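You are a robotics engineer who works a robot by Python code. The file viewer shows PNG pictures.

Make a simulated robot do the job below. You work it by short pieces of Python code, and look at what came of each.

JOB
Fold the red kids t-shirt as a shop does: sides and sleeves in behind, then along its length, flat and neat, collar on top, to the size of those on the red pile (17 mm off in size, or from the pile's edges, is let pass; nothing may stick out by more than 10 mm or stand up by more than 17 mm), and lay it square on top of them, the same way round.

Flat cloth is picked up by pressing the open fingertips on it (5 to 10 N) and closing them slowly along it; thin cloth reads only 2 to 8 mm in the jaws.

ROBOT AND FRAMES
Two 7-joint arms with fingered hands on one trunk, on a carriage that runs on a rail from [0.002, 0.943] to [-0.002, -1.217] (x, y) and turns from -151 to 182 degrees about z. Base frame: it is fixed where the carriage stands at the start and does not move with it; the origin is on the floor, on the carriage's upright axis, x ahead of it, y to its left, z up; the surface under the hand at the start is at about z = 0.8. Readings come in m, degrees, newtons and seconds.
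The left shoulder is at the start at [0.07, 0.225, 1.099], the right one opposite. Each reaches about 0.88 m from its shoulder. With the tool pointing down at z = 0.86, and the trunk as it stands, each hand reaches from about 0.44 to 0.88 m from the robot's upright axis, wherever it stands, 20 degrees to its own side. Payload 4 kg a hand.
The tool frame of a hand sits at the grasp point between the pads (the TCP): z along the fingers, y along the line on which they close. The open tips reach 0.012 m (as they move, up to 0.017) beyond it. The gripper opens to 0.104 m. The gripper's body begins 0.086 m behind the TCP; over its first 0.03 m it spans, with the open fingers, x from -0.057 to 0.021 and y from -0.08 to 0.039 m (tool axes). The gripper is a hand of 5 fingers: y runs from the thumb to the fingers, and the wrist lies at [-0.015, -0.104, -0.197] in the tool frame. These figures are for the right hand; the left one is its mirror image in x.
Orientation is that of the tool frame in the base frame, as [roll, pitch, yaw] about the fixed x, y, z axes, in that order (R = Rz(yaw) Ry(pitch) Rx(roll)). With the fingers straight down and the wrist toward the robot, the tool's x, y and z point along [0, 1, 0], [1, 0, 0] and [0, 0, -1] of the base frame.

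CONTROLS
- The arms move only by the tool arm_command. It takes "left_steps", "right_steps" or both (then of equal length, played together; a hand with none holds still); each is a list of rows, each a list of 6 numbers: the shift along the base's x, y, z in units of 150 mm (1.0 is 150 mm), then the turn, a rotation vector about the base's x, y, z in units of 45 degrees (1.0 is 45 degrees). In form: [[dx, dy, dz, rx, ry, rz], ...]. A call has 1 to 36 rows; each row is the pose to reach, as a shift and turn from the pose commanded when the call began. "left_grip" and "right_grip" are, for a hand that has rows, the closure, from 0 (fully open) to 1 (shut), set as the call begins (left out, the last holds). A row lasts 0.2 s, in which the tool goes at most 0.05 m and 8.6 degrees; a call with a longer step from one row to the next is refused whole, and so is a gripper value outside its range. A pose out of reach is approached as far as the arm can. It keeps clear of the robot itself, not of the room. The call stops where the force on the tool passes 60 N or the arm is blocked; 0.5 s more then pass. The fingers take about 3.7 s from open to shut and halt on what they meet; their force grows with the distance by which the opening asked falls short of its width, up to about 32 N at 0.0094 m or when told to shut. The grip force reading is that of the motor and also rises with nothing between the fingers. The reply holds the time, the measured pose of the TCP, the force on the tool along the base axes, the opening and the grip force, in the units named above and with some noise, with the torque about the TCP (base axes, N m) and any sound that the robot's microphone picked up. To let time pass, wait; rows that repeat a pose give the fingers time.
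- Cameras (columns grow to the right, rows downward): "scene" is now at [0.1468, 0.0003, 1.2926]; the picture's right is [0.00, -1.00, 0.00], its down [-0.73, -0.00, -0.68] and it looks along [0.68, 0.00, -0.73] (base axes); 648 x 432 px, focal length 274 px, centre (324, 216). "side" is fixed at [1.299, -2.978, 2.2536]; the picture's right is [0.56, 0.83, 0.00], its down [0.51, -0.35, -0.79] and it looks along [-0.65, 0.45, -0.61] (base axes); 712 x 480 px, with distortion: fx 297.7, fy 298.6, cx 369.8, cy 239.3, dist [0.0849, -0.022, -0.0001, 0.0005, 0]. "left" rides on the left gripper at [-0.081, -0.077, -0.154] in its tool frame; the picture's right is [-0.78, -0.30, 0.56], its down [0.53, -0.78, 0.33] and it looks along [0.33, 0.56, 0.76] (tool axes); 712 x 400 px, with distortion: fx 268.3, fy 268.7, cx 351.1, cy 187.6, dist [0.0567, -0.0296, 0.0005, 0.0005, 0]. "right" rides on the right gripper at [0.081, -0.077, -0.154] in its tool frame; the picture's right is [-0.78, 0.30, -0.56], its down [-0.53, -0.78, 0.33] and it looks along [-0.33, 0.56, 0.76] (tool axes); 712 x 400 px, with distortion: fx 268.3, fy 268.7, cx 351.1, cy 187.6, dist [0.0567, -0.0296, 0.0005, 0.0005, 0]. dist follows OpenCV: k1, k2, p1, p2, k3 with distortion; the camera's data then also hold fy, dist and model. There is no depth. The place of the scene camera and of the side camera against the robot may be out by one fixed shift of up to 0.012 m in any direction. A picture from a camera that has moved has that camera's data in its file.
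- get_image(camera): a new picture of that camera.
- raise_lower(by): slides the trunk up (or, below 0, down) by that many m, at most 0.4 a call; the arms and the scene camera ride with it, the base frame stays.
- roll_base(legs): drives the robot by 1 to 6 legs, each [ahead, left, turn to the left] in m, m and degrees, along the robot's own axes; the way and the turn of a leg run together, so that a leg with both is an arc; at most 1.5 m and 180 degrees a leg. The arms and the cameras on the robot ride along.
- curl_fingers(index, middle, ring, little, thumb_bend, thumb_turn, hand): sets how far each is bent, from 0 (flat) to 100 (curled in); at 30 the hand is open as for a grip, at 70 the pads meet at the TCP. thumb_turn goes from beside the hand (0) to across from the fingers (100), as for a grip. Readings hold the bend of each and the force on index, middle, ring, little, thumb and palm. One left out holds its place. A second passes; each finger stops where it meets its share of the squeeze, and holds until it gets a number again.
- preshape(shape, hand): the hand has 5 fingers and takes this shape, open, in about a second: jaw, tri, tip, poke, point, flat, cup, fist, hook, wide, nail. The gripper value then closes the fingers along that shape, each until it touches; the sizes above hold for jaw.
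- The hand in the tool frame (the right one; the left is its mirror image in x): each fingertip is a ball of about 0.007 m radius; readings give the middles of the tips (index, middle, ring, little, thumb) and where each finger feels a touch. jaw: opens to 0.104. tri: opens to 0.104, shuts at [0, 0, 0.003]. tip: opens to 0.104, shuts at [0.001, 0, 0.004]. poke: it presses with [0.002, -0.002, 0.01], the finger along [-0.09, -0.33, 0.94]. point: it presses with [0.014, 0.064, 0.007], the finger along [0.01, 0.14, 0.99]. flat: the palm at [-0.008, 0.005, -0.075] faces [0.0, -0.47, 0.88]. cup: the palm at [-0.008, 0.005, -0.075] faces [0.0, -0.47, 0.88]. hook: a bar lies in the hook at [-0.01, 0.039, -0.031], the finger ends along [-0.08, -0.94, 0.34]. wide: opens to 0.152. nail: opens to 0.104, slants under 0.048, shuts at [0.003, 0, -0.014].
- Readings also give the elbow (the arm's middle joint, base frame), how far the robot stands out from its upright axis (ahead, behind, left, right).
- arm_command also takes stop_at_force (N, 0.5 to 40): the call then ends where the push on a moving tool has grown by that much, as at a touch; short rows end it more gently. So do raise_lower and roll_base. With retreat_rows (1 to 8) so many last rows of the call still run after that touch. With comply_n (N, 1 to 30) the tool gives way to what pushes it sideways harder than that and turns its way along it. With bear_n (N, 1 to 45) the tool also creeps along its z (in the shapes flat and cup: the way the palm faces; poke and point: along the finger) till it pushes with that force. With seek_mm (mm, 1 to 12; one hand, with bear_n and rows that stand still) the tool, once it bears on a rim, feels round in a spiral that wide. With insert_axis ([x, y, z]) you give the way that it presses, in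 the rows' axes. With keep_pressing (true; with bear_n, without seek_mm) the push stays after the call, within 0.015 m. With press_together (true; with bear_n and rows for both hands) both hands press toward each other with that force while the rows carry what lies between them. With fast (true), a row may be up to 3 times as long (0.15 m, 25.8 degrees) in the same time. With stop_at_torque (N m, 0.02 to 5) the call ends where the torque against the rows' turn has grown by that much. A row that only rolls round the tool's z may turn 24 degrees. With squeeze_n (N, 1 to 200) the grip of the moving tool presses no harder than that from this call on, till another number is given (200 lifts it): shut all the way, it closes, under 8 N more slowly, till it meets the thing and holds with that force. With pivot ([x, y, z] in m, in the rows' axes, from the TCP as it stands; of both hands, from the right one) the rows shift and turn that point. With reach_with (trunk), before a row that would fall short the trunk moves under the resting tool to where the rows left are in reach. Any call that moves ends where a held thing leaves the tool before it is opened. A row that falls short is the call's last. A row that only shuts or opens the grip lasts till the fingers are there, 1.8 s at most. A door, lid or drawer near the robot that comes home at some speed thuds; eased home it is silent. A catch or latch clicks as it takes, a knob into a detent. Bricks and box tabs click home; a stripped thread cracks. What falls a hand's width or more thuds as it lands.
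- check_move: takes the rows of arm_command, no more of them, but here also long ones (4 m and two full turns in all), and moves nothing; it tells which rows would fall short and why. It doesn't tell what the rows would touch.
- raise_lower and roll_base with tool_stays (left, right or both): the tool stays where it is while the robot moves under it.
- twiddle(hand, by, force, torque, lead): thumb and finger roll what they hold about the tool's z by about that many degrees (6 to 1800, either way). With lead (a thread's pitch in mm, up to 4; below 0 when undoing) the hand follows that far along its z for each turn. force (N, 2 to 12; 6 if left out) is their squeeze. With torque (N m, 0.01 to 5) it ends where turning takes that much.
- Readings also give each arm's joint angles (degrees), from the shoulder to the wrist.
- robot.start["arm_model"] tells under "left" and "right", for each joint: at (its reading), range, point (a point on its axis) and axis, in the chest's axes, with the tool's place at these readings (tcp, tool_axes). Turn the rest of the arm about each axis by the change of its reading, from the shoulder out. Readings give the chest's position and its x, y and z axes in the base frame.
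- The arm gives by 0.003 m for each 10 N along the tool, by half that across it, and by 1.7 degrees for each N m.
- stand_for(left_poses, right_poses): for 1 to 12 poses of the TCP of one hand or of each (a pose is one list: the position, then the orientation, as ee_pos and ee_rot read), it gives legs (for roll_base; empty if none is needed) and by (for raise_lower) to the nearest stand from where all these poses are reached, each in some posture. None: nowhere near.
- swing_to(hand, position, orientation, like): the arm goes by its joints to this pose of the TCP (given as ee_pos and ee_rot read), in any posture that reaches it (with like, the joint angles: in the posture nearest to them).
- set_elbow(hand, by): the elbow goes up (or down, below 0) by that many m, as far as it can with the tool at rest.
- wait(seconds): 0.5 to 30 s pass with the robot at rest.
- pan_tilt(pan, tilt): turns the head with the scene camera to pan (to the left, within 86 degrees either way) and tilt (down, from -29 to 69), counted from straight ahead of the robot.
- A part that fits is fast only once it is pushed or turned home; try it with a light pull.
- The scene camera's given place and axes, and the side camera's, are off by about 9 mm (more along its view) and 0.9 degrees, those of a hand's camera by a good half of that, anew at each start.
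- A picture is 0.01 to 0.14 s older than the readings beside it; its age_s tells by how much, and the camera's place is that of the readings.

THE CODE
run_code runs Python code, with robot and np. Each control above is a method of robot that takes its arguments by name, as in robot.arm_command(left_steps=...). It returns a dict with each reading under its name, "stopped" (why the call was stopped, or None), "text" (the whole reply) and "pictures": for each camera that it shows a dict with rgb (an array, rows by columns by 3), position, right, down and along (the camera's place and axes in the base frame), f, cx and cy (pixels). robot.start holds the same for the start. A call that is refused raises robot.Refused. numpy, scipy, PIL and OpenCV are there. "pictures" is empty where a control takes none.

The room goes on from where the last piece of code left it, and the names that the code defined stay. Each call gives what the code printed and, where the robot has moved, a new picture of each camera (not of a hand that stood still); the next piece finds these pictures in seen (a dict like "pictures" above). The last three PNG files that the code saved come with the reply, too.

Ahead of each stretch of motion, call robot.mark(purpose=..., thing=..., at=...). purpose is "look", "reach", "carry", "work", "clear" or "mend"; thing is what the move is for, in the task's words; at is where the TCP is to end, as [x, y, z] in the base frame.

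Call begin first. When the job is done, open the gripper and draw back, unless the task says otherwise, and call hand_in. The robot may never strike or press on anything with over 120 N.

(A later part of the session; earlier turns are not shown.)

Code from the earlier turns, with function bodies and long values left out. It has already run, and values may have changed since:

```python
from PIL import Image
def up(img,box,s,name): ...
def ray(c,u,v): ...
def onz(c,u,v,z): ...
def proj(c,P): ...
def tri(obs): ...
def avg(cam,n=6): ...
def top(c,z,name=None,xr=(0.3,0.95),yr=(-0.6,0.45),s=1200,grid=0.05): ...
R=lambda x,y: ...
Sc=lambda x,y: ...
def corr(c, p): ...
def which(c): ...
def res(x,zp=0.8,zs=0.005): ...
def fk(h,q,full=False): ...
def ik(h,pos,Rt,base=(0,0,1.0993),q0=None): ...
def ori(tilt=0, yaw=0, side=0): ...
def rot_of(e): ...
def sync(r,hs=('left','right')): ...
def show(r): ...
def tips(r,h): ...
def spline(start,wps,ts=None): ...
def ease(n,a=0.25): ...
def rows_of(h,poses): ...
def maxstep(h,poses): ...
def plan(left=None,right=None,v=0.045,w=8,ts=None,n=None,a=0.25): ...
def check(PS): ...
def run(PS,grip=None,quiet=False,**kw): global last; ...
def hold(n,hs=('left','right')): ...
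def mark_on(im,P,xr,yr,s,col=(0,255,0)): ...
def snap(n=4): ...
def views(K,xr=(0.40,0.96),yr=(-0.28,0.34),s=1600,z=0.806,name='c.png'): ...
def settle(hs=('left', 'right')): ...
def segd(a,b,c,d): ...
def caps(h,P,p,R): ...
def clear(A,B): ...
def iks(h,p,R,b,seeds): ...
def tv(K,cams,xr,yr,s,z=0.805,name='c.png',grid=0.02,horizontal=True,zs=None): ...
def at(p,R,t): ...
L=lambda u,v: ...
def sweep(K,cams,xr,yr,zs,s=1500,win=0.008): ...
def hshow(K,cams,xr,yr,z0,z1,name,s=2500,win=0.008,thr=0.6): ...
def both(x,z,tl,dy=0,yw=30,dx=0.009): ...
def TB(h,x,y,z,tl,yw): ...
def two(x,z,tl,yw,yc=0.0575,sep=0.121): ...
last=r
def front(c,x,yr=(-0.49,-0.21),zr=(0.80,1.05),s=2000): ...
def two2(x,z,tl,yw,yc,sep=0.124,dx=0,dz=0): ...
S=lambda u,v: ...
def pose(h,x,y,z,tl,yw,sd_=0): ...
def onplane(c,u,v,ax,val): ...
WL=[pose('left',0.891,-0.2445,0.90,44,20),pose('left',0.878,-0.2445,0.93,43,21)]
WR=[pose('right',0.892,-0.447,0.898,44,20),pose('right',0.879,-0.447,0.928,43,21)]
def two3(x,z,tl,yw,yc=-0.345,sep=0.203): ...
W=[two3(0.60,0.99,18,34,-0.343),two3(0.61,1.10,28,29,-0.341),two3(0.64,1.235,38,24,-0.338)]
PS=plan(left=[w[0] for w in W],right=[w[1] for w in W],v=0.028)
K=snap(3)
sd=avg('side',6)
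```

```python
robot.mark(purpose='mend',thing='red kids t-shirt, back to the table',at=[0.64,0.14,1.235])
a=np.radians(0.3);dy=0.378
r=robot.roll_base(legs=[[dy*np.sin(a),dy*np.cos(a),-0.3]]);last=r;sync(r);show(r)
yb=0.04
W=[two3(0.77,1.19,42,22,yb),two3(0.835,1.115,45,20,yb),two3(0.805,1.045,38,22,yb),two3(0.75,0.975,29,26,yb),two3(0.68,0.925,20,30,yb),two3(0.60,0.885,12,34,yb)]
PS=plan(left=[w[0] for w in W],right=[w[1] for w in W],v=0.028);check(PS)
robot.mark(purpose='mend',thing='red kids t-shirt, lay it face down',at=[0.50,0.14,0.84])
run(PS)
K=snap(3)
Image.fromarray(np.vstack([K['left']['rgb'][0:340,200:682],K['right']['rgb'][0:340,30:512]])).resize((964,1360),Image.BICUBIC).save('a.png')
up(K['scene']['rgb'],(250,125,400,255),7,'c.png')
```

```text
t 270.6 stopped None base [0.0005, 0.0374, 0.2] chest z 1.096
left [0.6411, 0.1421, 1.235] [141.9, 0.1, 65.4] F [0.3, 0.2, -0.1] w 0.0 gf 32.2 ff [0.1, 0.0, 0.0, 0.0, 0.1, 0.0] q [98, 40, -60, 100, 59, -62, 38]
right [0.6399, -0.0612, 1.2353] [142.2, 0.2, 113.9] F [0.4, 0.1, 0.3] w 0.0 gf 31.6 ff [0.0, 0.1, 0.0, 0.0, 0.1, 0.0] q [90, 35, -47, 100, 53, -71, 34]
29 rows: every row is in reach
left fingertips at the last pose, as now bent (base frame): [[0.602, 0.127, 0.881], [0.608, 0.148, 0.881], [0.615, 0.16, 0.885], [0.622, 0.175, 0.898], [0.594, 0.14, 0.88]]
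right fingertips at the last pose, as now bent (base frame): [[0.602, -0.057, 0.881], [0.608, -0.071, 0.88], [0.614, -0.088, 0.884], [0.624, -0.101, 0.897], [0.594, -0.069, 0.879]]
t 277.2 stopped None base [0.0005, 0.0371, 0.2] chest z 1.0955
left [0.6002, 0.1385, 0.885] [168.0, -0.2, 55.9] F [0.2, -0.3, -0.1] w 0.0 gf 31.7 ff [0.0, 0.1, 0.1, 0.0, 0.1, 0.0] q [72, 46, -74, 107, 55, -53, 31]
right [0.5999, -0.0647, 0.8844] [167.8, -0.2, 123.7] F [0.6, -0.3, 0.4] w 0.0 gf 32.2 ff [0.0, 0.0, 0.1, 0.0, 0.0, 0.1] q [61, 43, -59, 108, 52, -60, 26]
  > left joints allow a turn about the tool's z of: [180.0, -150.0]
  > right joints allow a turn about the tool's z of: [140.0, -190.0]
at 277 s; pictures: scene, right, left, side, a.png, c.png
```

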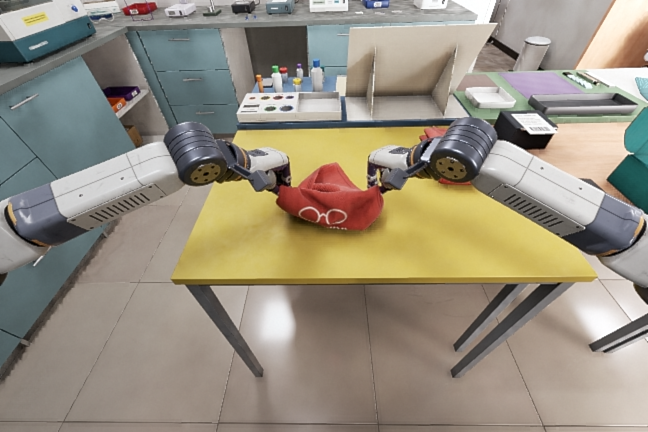

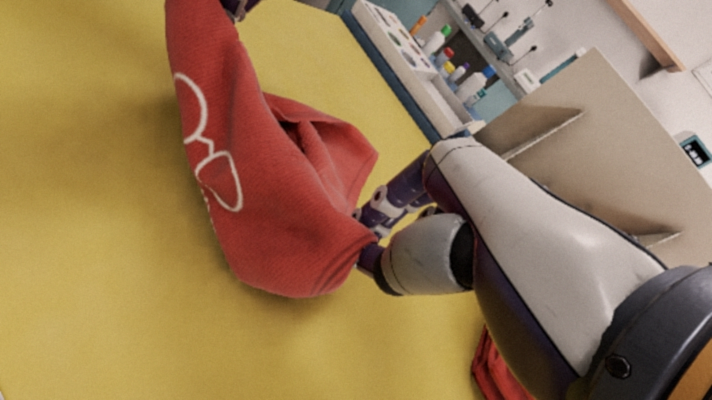

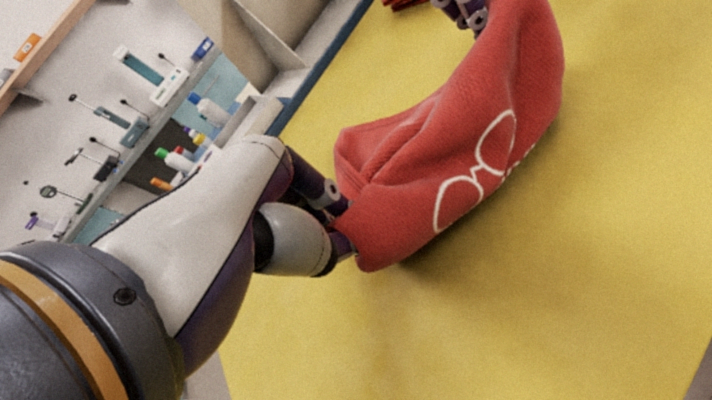

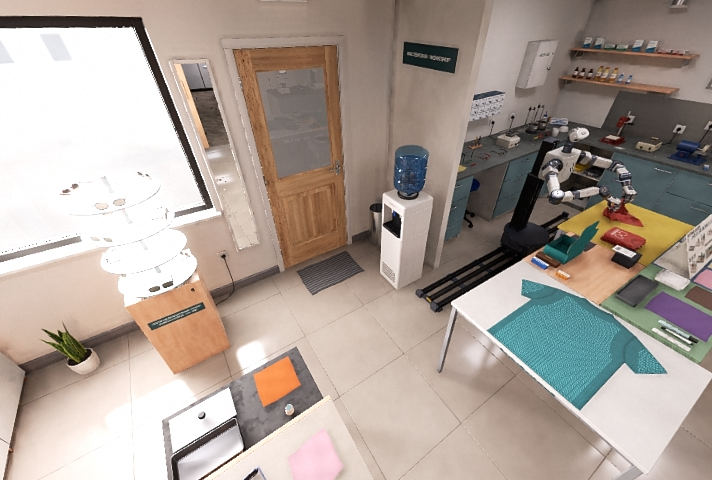

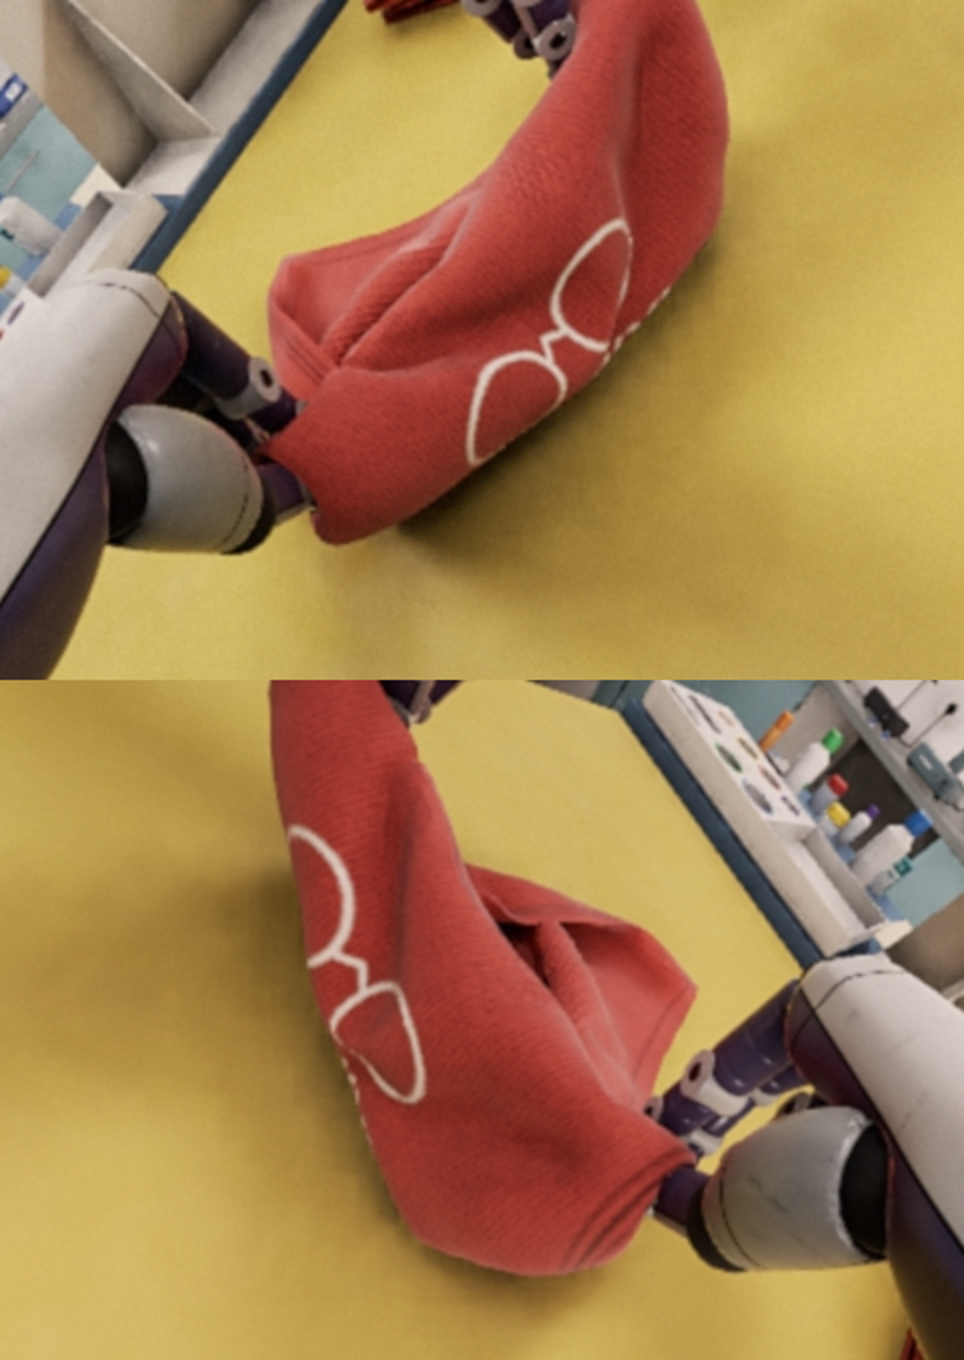

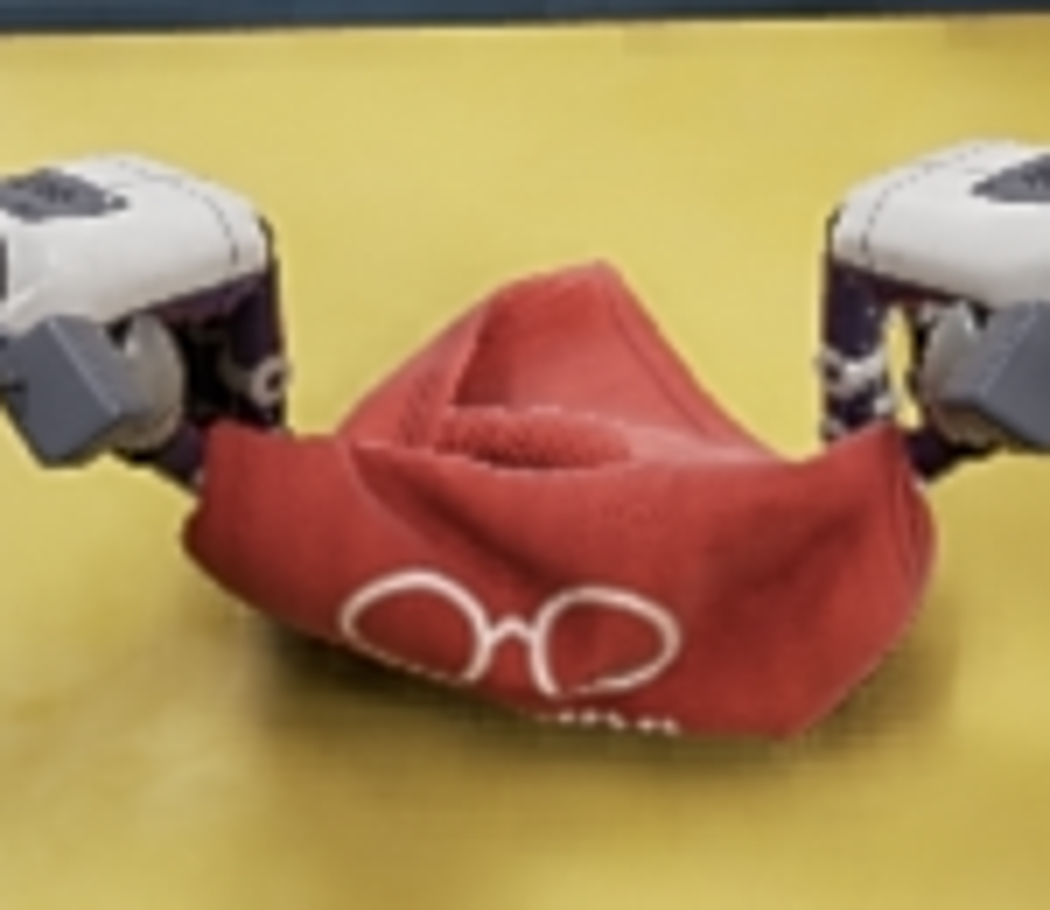

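```python
robot.mark(purpose='mend',thing='hem corner of the red kids t-shirt, let it drop',at=[0.64,-0.045,0.895])
PS=plan(left=[pose('left',0.64,0.1385,0.895,35,26)],right=[pose('right',0.64,-0.045,0.895,44,22)],w=6);check(PS);run(PS,quiet=True)
K0=snap(3)
r=run(hold(2,('right',)),grip=0.86)
K=snap(3)
Image.fromarray(np.vstack([np.hstack([k['left']['rgb'][0:340,260:682],k['right']['rgb'][0:340,90:512]]) for k in (K0,K)])).resize((1519,1224),Image.BICUBIC).save('a.png')
Image.fromarray(np.vstack([k['scene']['rgb'][130:240,255:405] for k in (K0,K)])).resize((900,1320),Image.BICUBIC).save('c.png')
```

```text
7 rows: every row is in reach
left fingertips at the last pose, as now bent (base frame): [[0.644, 0.124, 0.895], [0.647, 0.146, 0.892], [0.651, 0.159, 0.895], [0.653, 0.176, 0.906], [0.636, 0.136, 0.888]]
right fingertips at the last pose, as now bent (base frame): [[0.644, -0.041, 0.895], [0.649, -0.055, 0.893], [0.649, -0.074, 0.894], [0.65, -0.091, 0.905], [0.637, -0.05, 0.886]]
t 282.9 stopped None base [0.0005, 0.0371, 0.2] chest z 1.0962
left [0.6399, 0.1353, 0.8955] [145.0, -0.2, 64.3] F [0.1, -0.2, 0.0] w 0.0 gf 32.3 ff [0.1, 0.0, 0.0, 0.0, 0.0, 0.1] q [56, 46, -65, 110, 17, -40, 54]
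right [0.6399, -0.048, 0.8946] [136.0, -0.2, 112.1] F [0.4, -0.3, 0.2] w 0.0144 gf 0.1 ff [0.0, 0.1, 0.0, 0.1, 0.1, 0.0] q [38, 37, -48, 112, 1, -40, 51]
  > right joints allow a turn about the tool's z of: [100.0, -310.0]
at 283 s; pictures: scene, right, left, side, a.png, c.png
```

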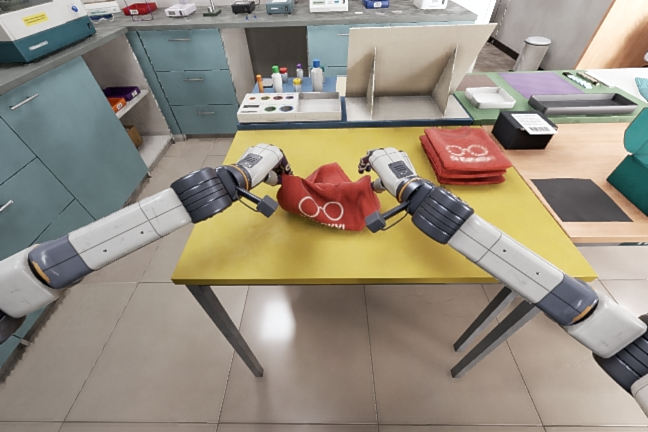

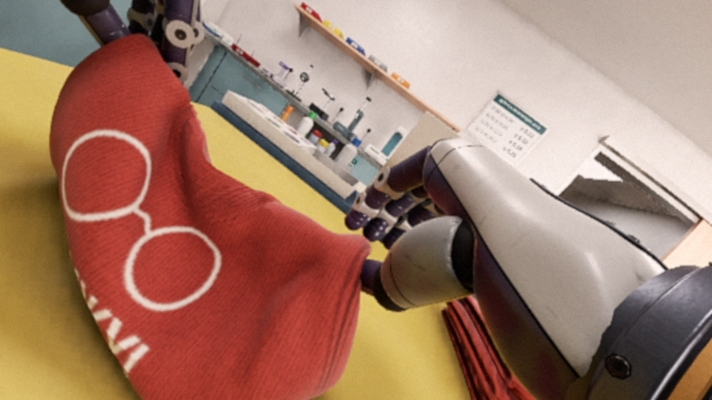

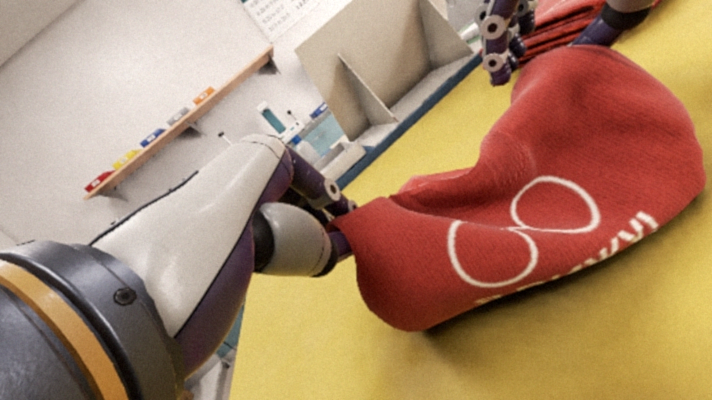

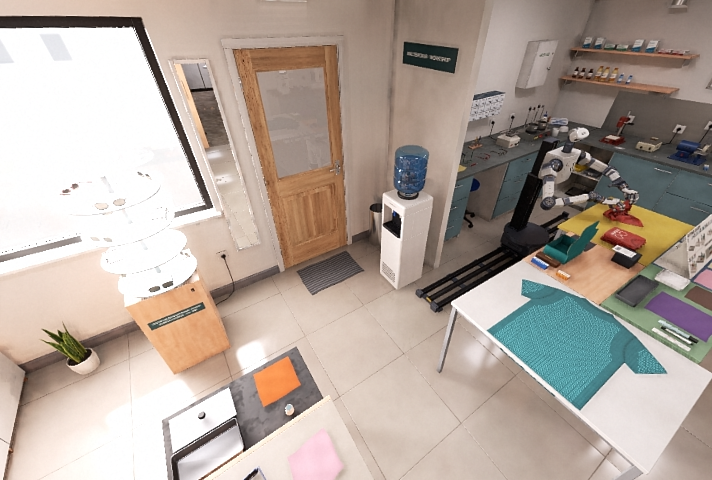

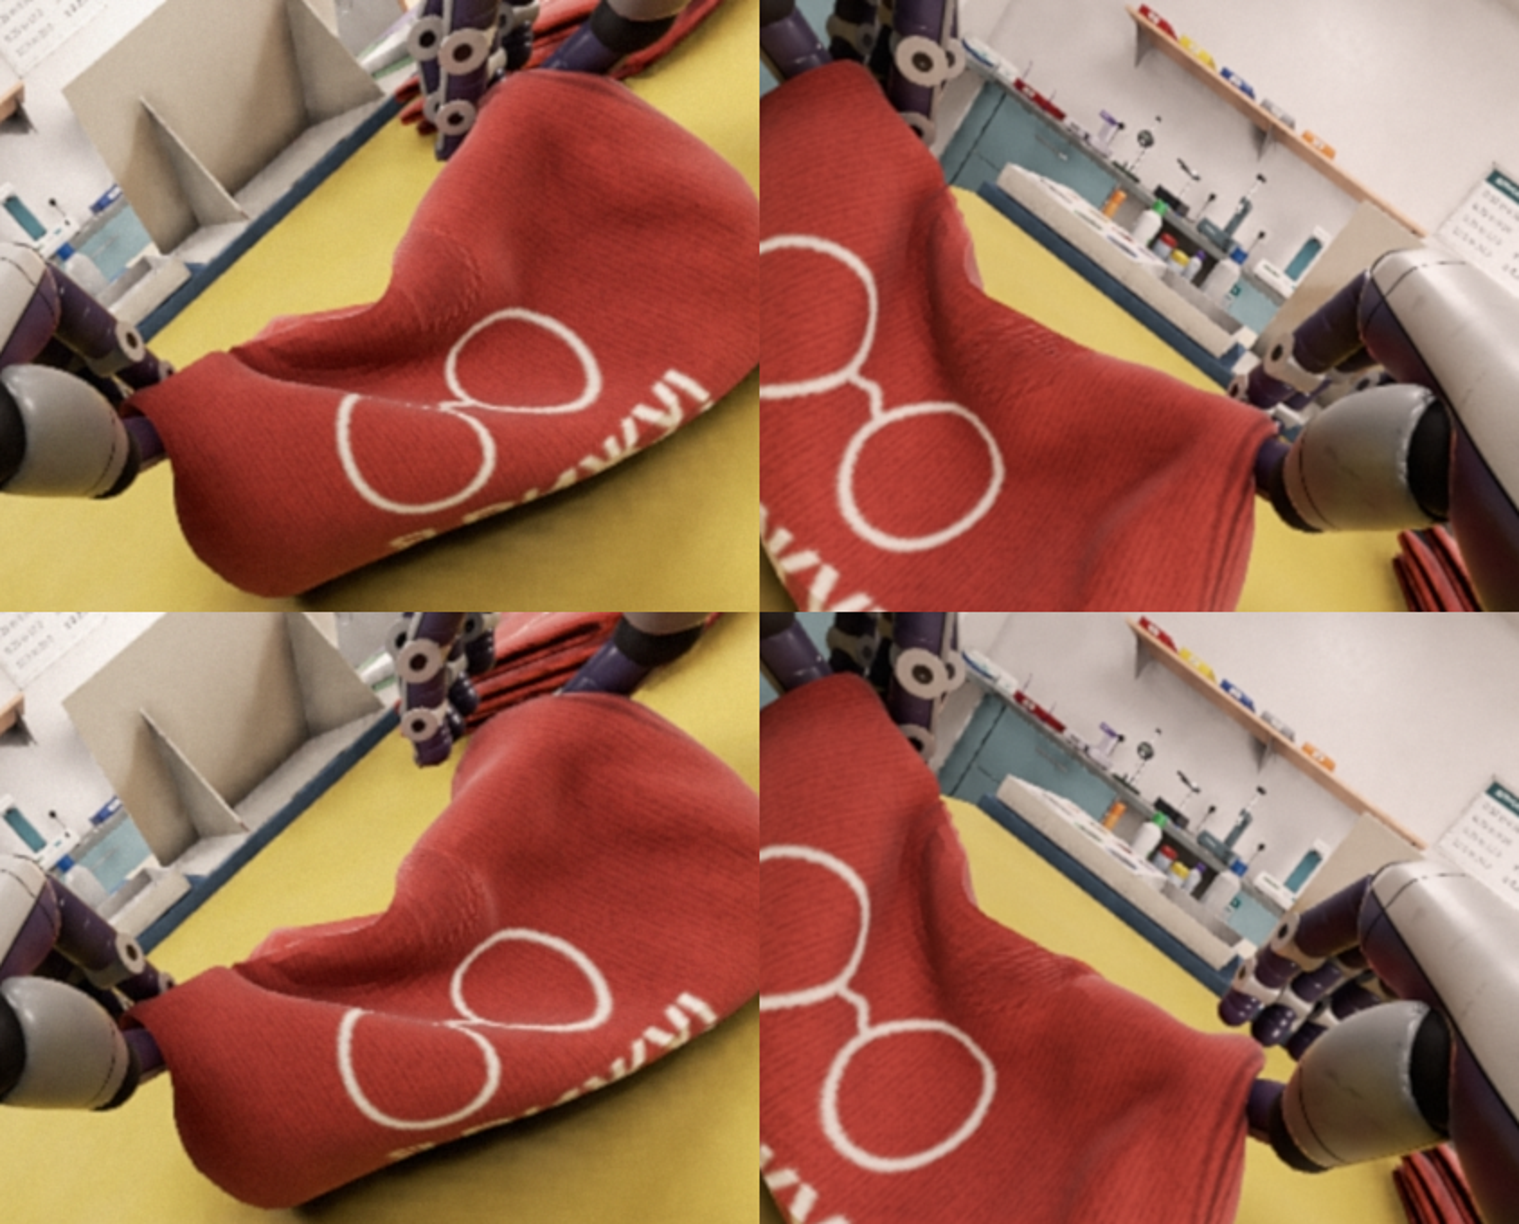

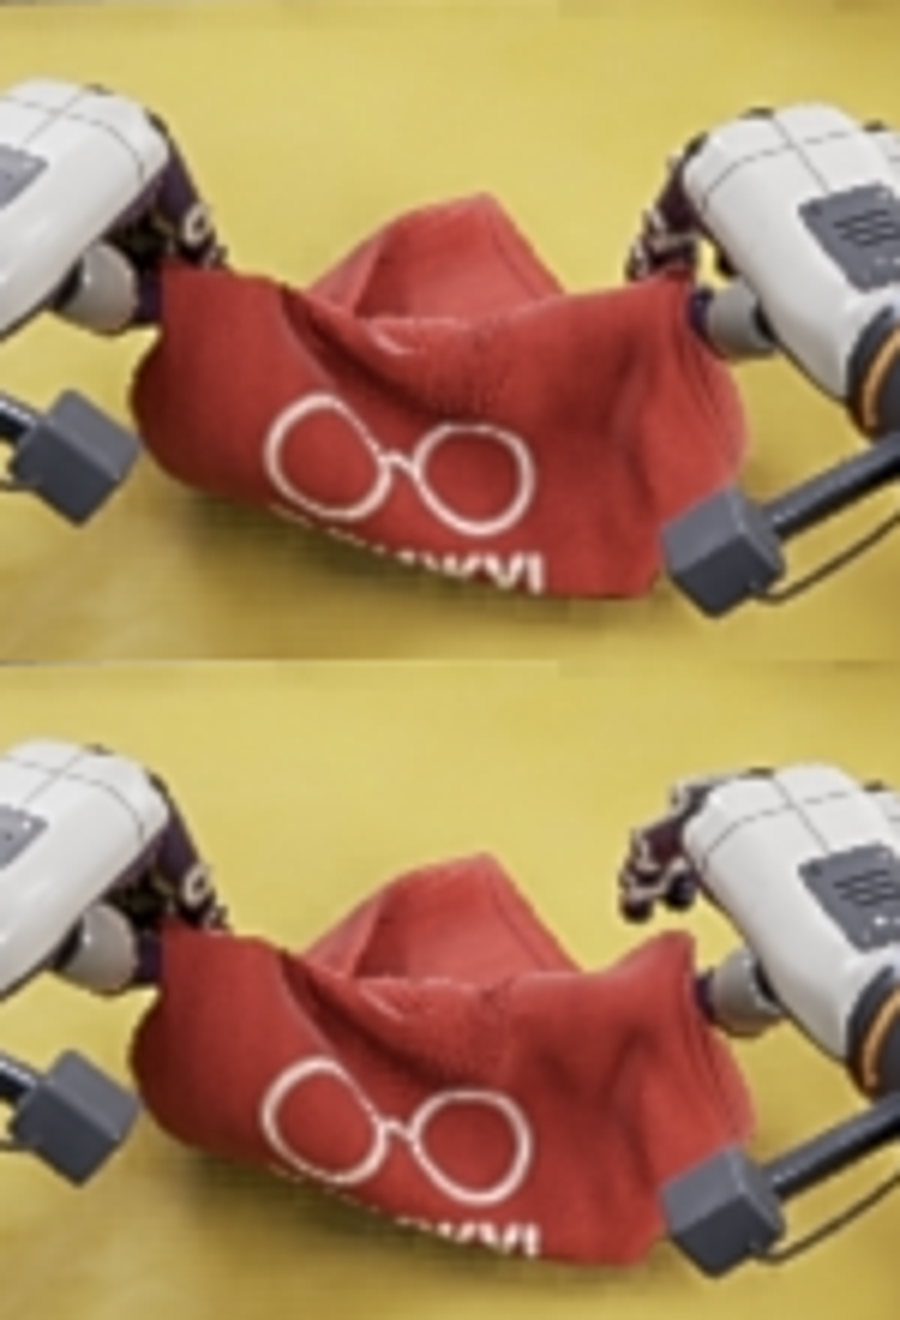

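```python
sd=avg('side',16);up(sd['rgb'],(597,188,647,232),22,'b.png')
print(np.round(proj(sd,tips(last,'right')),1))
up(K['left']['rgb'],(440,10,640,180),6,'a.png')
```

```text
[[620.6 204.7]
 [620.4 205.6]
 [620.1 206.1]
 [619.7 205.7]
 [615.7 206.4]]
at 283 s; pictures: b.png, a.png
```

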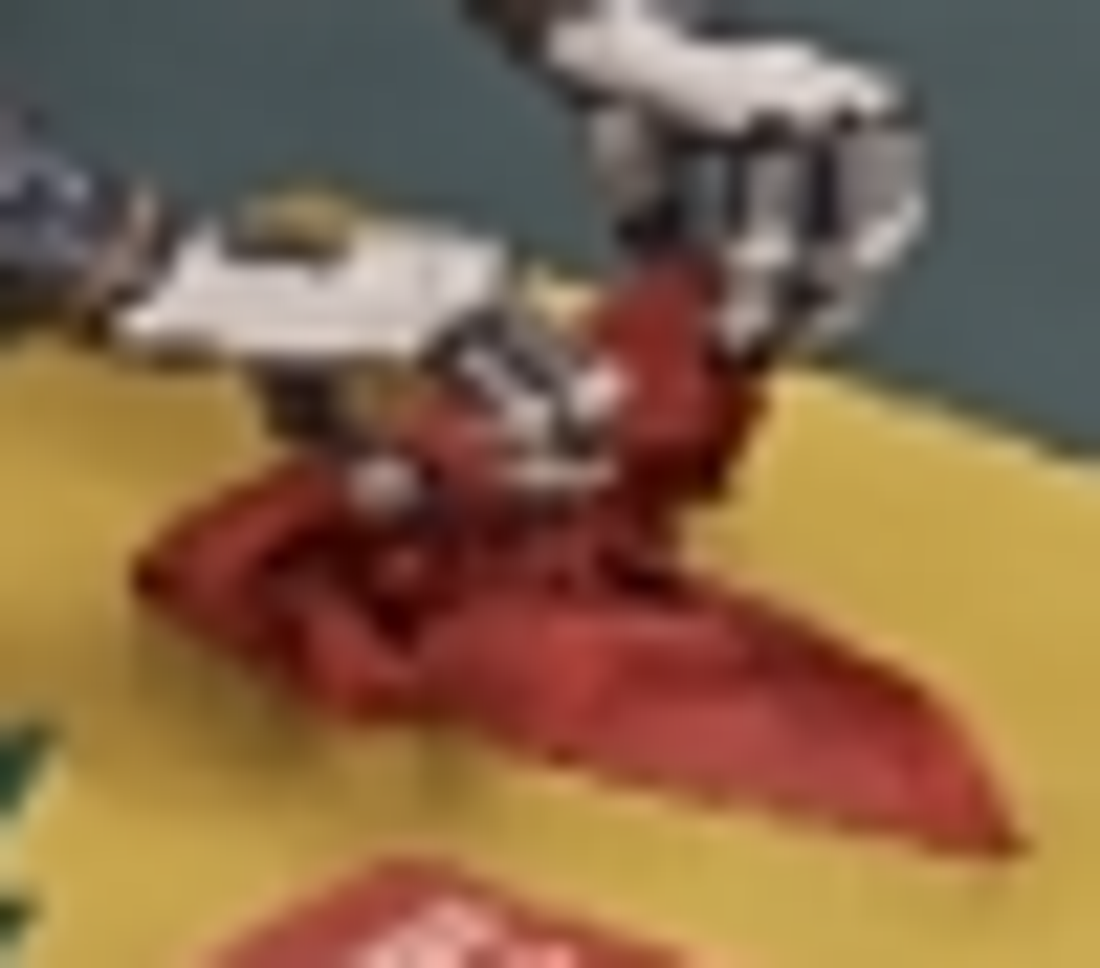

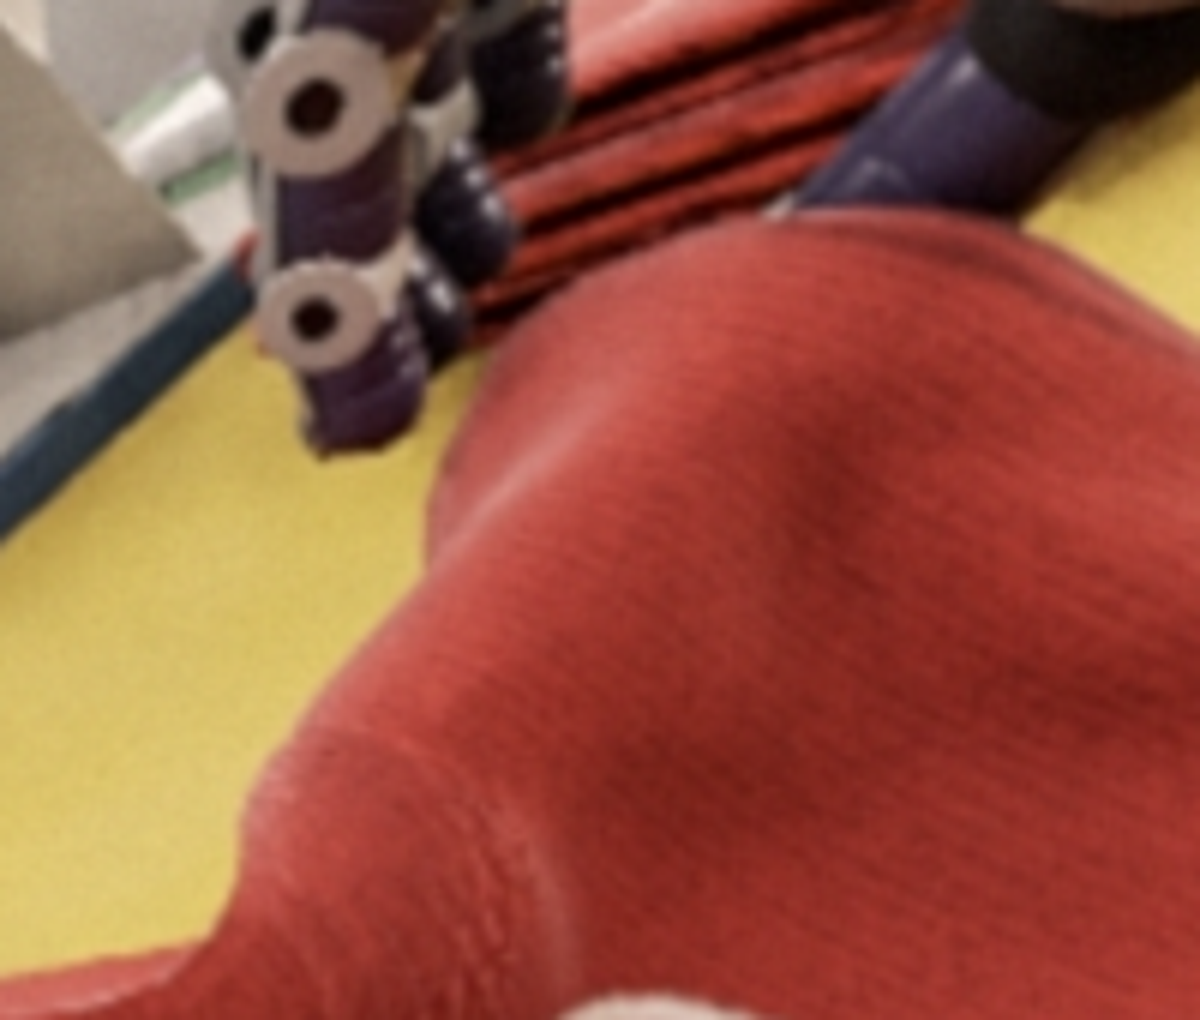

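```python
r=run(hold(2,('right',)),grip=1.0,quiet=True)
yb=0.04
W=[two3(0.66,0.98,42,23,0.042,0.19),two3(0.72,1.10,46,21,yb,0.198),two3(0.80,1.225,50,19,yb,0.20)]
PS=plan(left=[w[0] for w in W],right=[w[1] for w in W],v=0.028);check(PS)
robot.mark(purpose='mend',thing='red kids t-shirt, lift it to hang straight',at=list(W[-1][0][0]))
run(PS)
K=snap(3)
sd=avg('side',8);up(sd['rgb'],(620,150,712,240),11,'b.png')
Image.fromarray(K['scene']['rgb'][0:200,230:420]).resize((950,1000),Image.BICUBIC).save('c.png')
```

```text
17 rows: every row is in reach
left fingertips at the last pose, as now bent (base frame): [[0.805, 0.126, 1.227], [0.807, 0.148, 1.222], [0.808, 0.162, 1.225], [0.805, 0.18, 1.234], [0.799, 0.137, 1.218]]
right fingertips at the last pose, as now bent (base frame): [[0.804, -0.055, 1.225], [0.809, -0.069, 1.225], [0.809, -0.09, 1.225], [0.807, -0.107, 1.234], [0.8, -0.065, 1.218]]
t 288.5 stopped None base [0.0005, 0.0371, 0.2] chest z 1.0949
left [0.8002, 0.1366, 1.2253] [130.0, -0.1, 71.3] F [0.2, 0.0, -0.1] w 0.0 gf 32.8 ff [0.0, 0.1, 0.0, 0.0, 0.0, 0.1] q [92, 27, -61, 71, 42, -40, 34]
right [0.8004, -0.0634, 1.2249] [129.8, -0.2, 108.9] F [0.4, -0.2, -0.2] w 0.0 gf 32.1 ff [0.1, 0.0, 0.1, 0.0, 0.1, 0.0] q [86, 23, -49, 72, 38, -44, 27]
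  > left joints allow a turn about the tool's z of: [20.0, -110.0]
  > right joints allow a turn about the tool's z of: [110.0, -70.0]
at 291 s; pictures: scene, right, left, side, b.png, c.png
```

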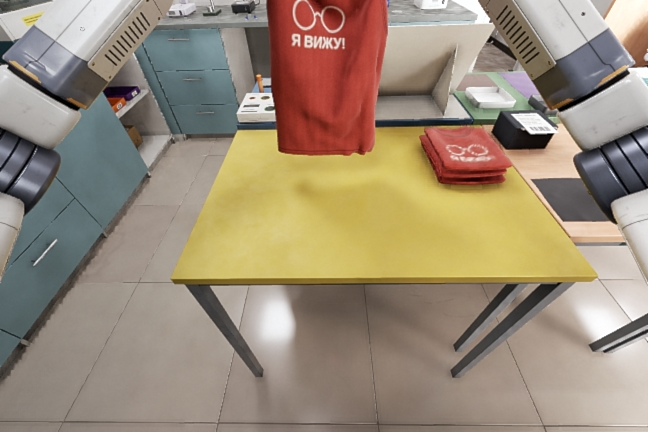

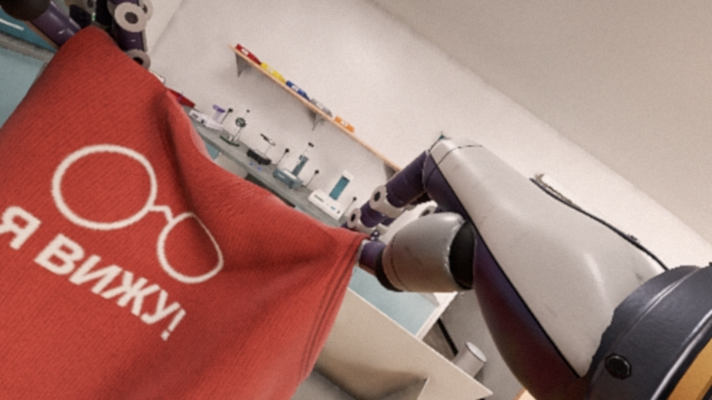

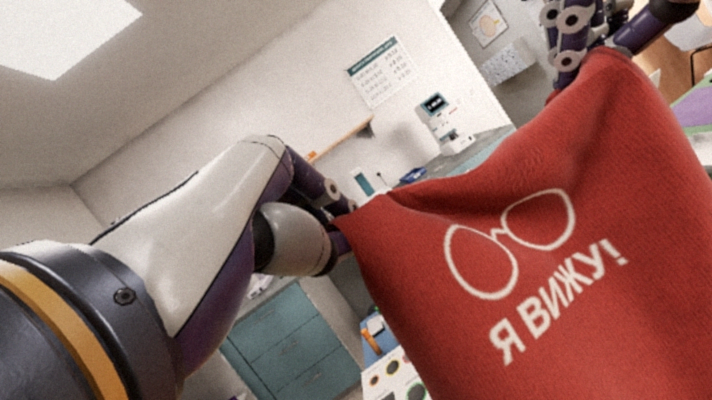

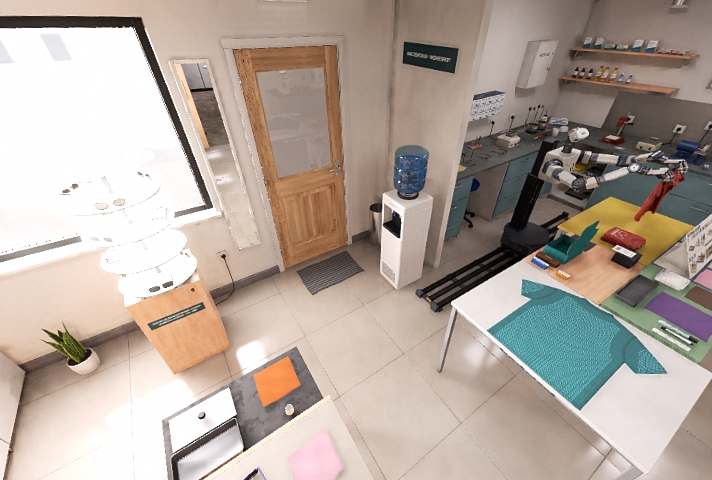

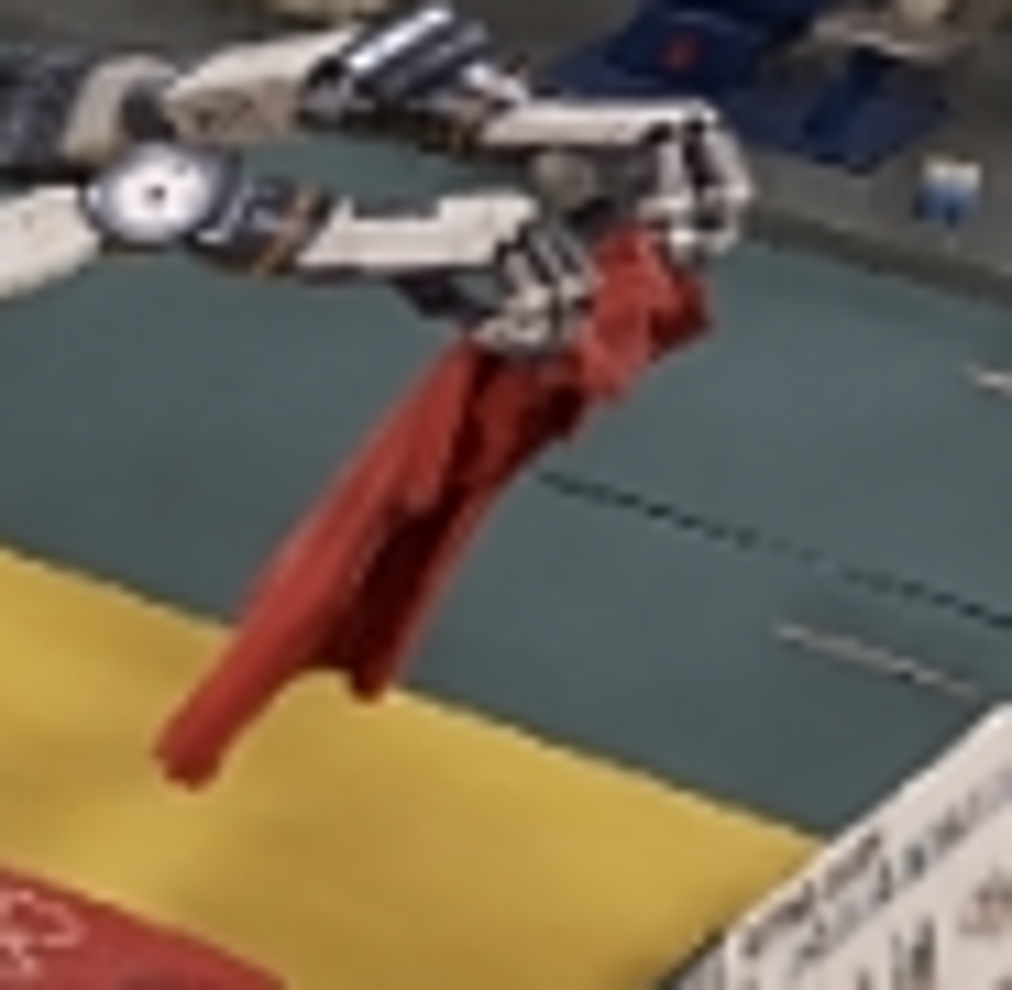

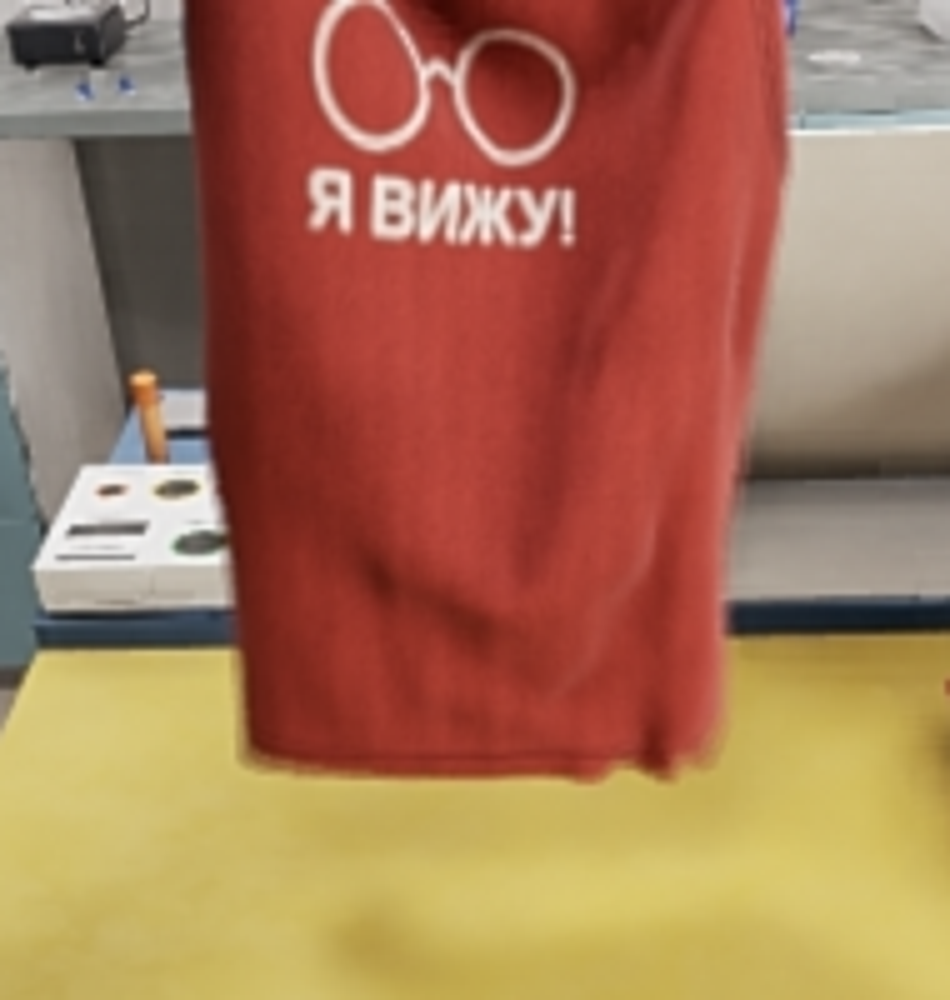

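```python
W=[two3(0.875,1.215,55,16,yb,0.203),two3(0.895,1.185,56,15,yb,0.203),two3(0.85,1.155,52,17,yb,0.203),two3(0.79,1.11,48,19,yb,0.203),two3(0.72,1.04,45,21,yb,0.203),two3(0.65,0.965,42,24,yb,0.203),two3(0.59,0.905,38,28,yb,0.203),two3(0.555,0.875,35,32,yb,0.203)]
PS=plan(left=[w[0] for w in W],right=[w[1] for w in W],v=0.026);check(PS)
qR=last['right_joint angles']
for w in W[-3:]:
    qR,e,P=ik('right',w[1][0],w[1][1],(0.037,0.2,1.096),qR);print(np.round(qR).astype(int),round(e,1),np.round(P[3],2),np.round(P[5],2))
```

```text
33 rows: every row is in reach
left fingertips at the last pose, as now bent (base frame): [[0.558, 0.126, 0.874], [0.564, 0.147, 0.872], [0.569, 0.161, 0.875], [0.572, 0.178, 0.886], [0.552, 0.139, 0.868]]
right fingertips at the last pose, as now bent (base frame): [[0.557, -0.056, 0.873], [0.564, -0.069, 0.873], [0.57, -0.089, 0.875], [0.573, -0.105, 0.886], [0.553, -0.068, 0.868]]
[ 48  40 -46 113  19 -46  43] 0.0 [ 0.28 -0.4   0.93] [ 0.46 -0.16  1.04]
[ 39  46 -48 121  17 -43  44] 0.0 [ 0.24 -0.42  0.91] [ 0.42 -0.17  1.  ]
[ 36  50 -50 124  19 -40  43] 0.0 [ 0.22 -0.44  0.92] [ 0.39 -0.18  0.98]
at 291 s; pictures: scene, side
```

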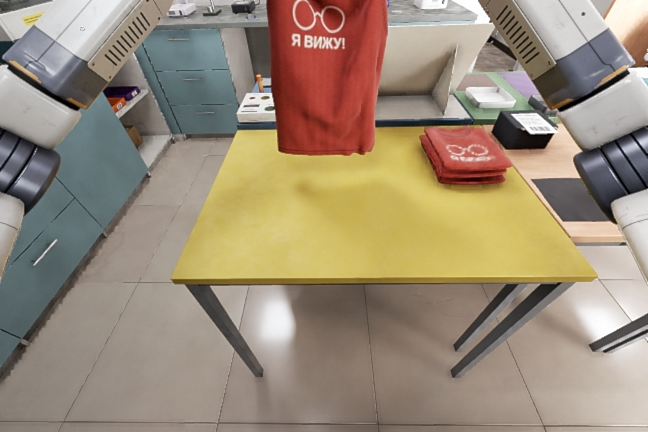

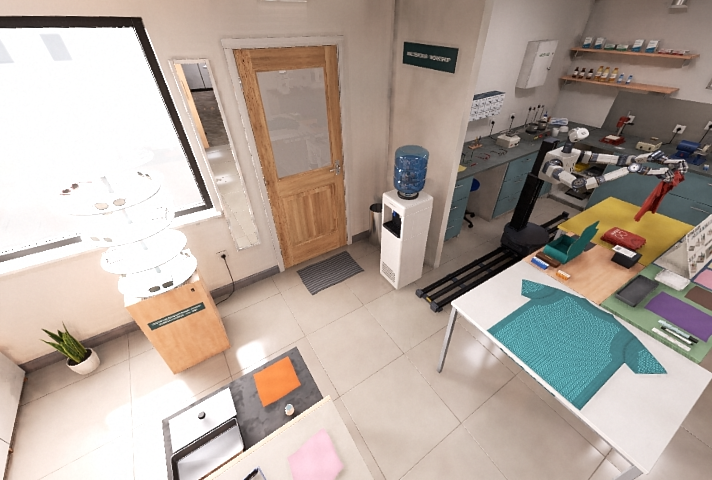

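```python
W=[two3(0.875,1.215,55,16,yb,0.203),two3(0.908,1.175,57,15,yb,0.203),two3(0.865,1.148,53,17,yb,0.203),two3(0.805,1.105,48,19,yb,0.203),two3(0.735,1.035,45,21,yb,0.203),two3(0.665,0.962,42,24,yb,0.203),two3(0.60,0.902,38,28,yb,0.203)]
PS=plan(left=[w[0] for w in W],right=[w[1] for w in W],v=0.026);check(PS)
robot.mark(purpose='mend',thing='red kids t-shirt, lay it face down',at=[0.56,0.14,0.875])
run(PS)
K=snap(3)
up(K['scene']['rgb'],(240,125,410,265),6,'c.png')
sd=avg('side',8);up(sd['rgb'],(590,180,665,240),14,'b.png')
Image.fromarray(np.vstack([K['left']['rgb'][0:340,200:682],K['right']['rgb'][0:340,30:512]])).resize((723,1020),Image.BICUBIC).save('a.png')
```

```text
31 rows: every row is in reach
left fingertips at the last pose, as now bent (base frame): [[0.604, 0.127, 0.901], [0.609, 0.148, 0.899], [0.612, 0.162, 0.902], [0.613, 0.179, 0.913], [0.598, 0.139, 0.895]]
right fingertips at the last pose, as now bent (base frame): [[0.602, -0.056, 0.9], [0.609, -0.069, 0.9], [0.613, -0.09, 0.902], [0.615, -0.106, 0.912], [0.598, -0.067, 0.895]]
t 297.6 stopped None base [0.0005, 0.0371, 0.2] chest z 1.0952
left [0.5994, 0.1381, 0.9021] [142.2, -0.1, 62.1] F [0.5, -0.5, -0.2] w 0.0 gf 32.2 ff [0.0, 0.1, 0.0, 0.1, 0.0, 0.1] q [48, 50, -58, 119, 15, -40, 53]
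right [0.5999, -0.0647, 0.9018] [142.0, -0.1, 117.9] F [0.8, -0.4, 0.1] w 0.0 gf 31.8 ff [0.1, 0.1, 0.0, 0.0, 0.1, 0.1] q [39, 45, -47, 119, 18, -42, 43]
  > left joints allow a turn about the tool's z of: [30.0, -100.0]
  > right joints allow a turn about the tool's z of: [110.0, -30.0]
at 298 s; pictures: scene, right, left, side, c.png, b.png, a.png
```

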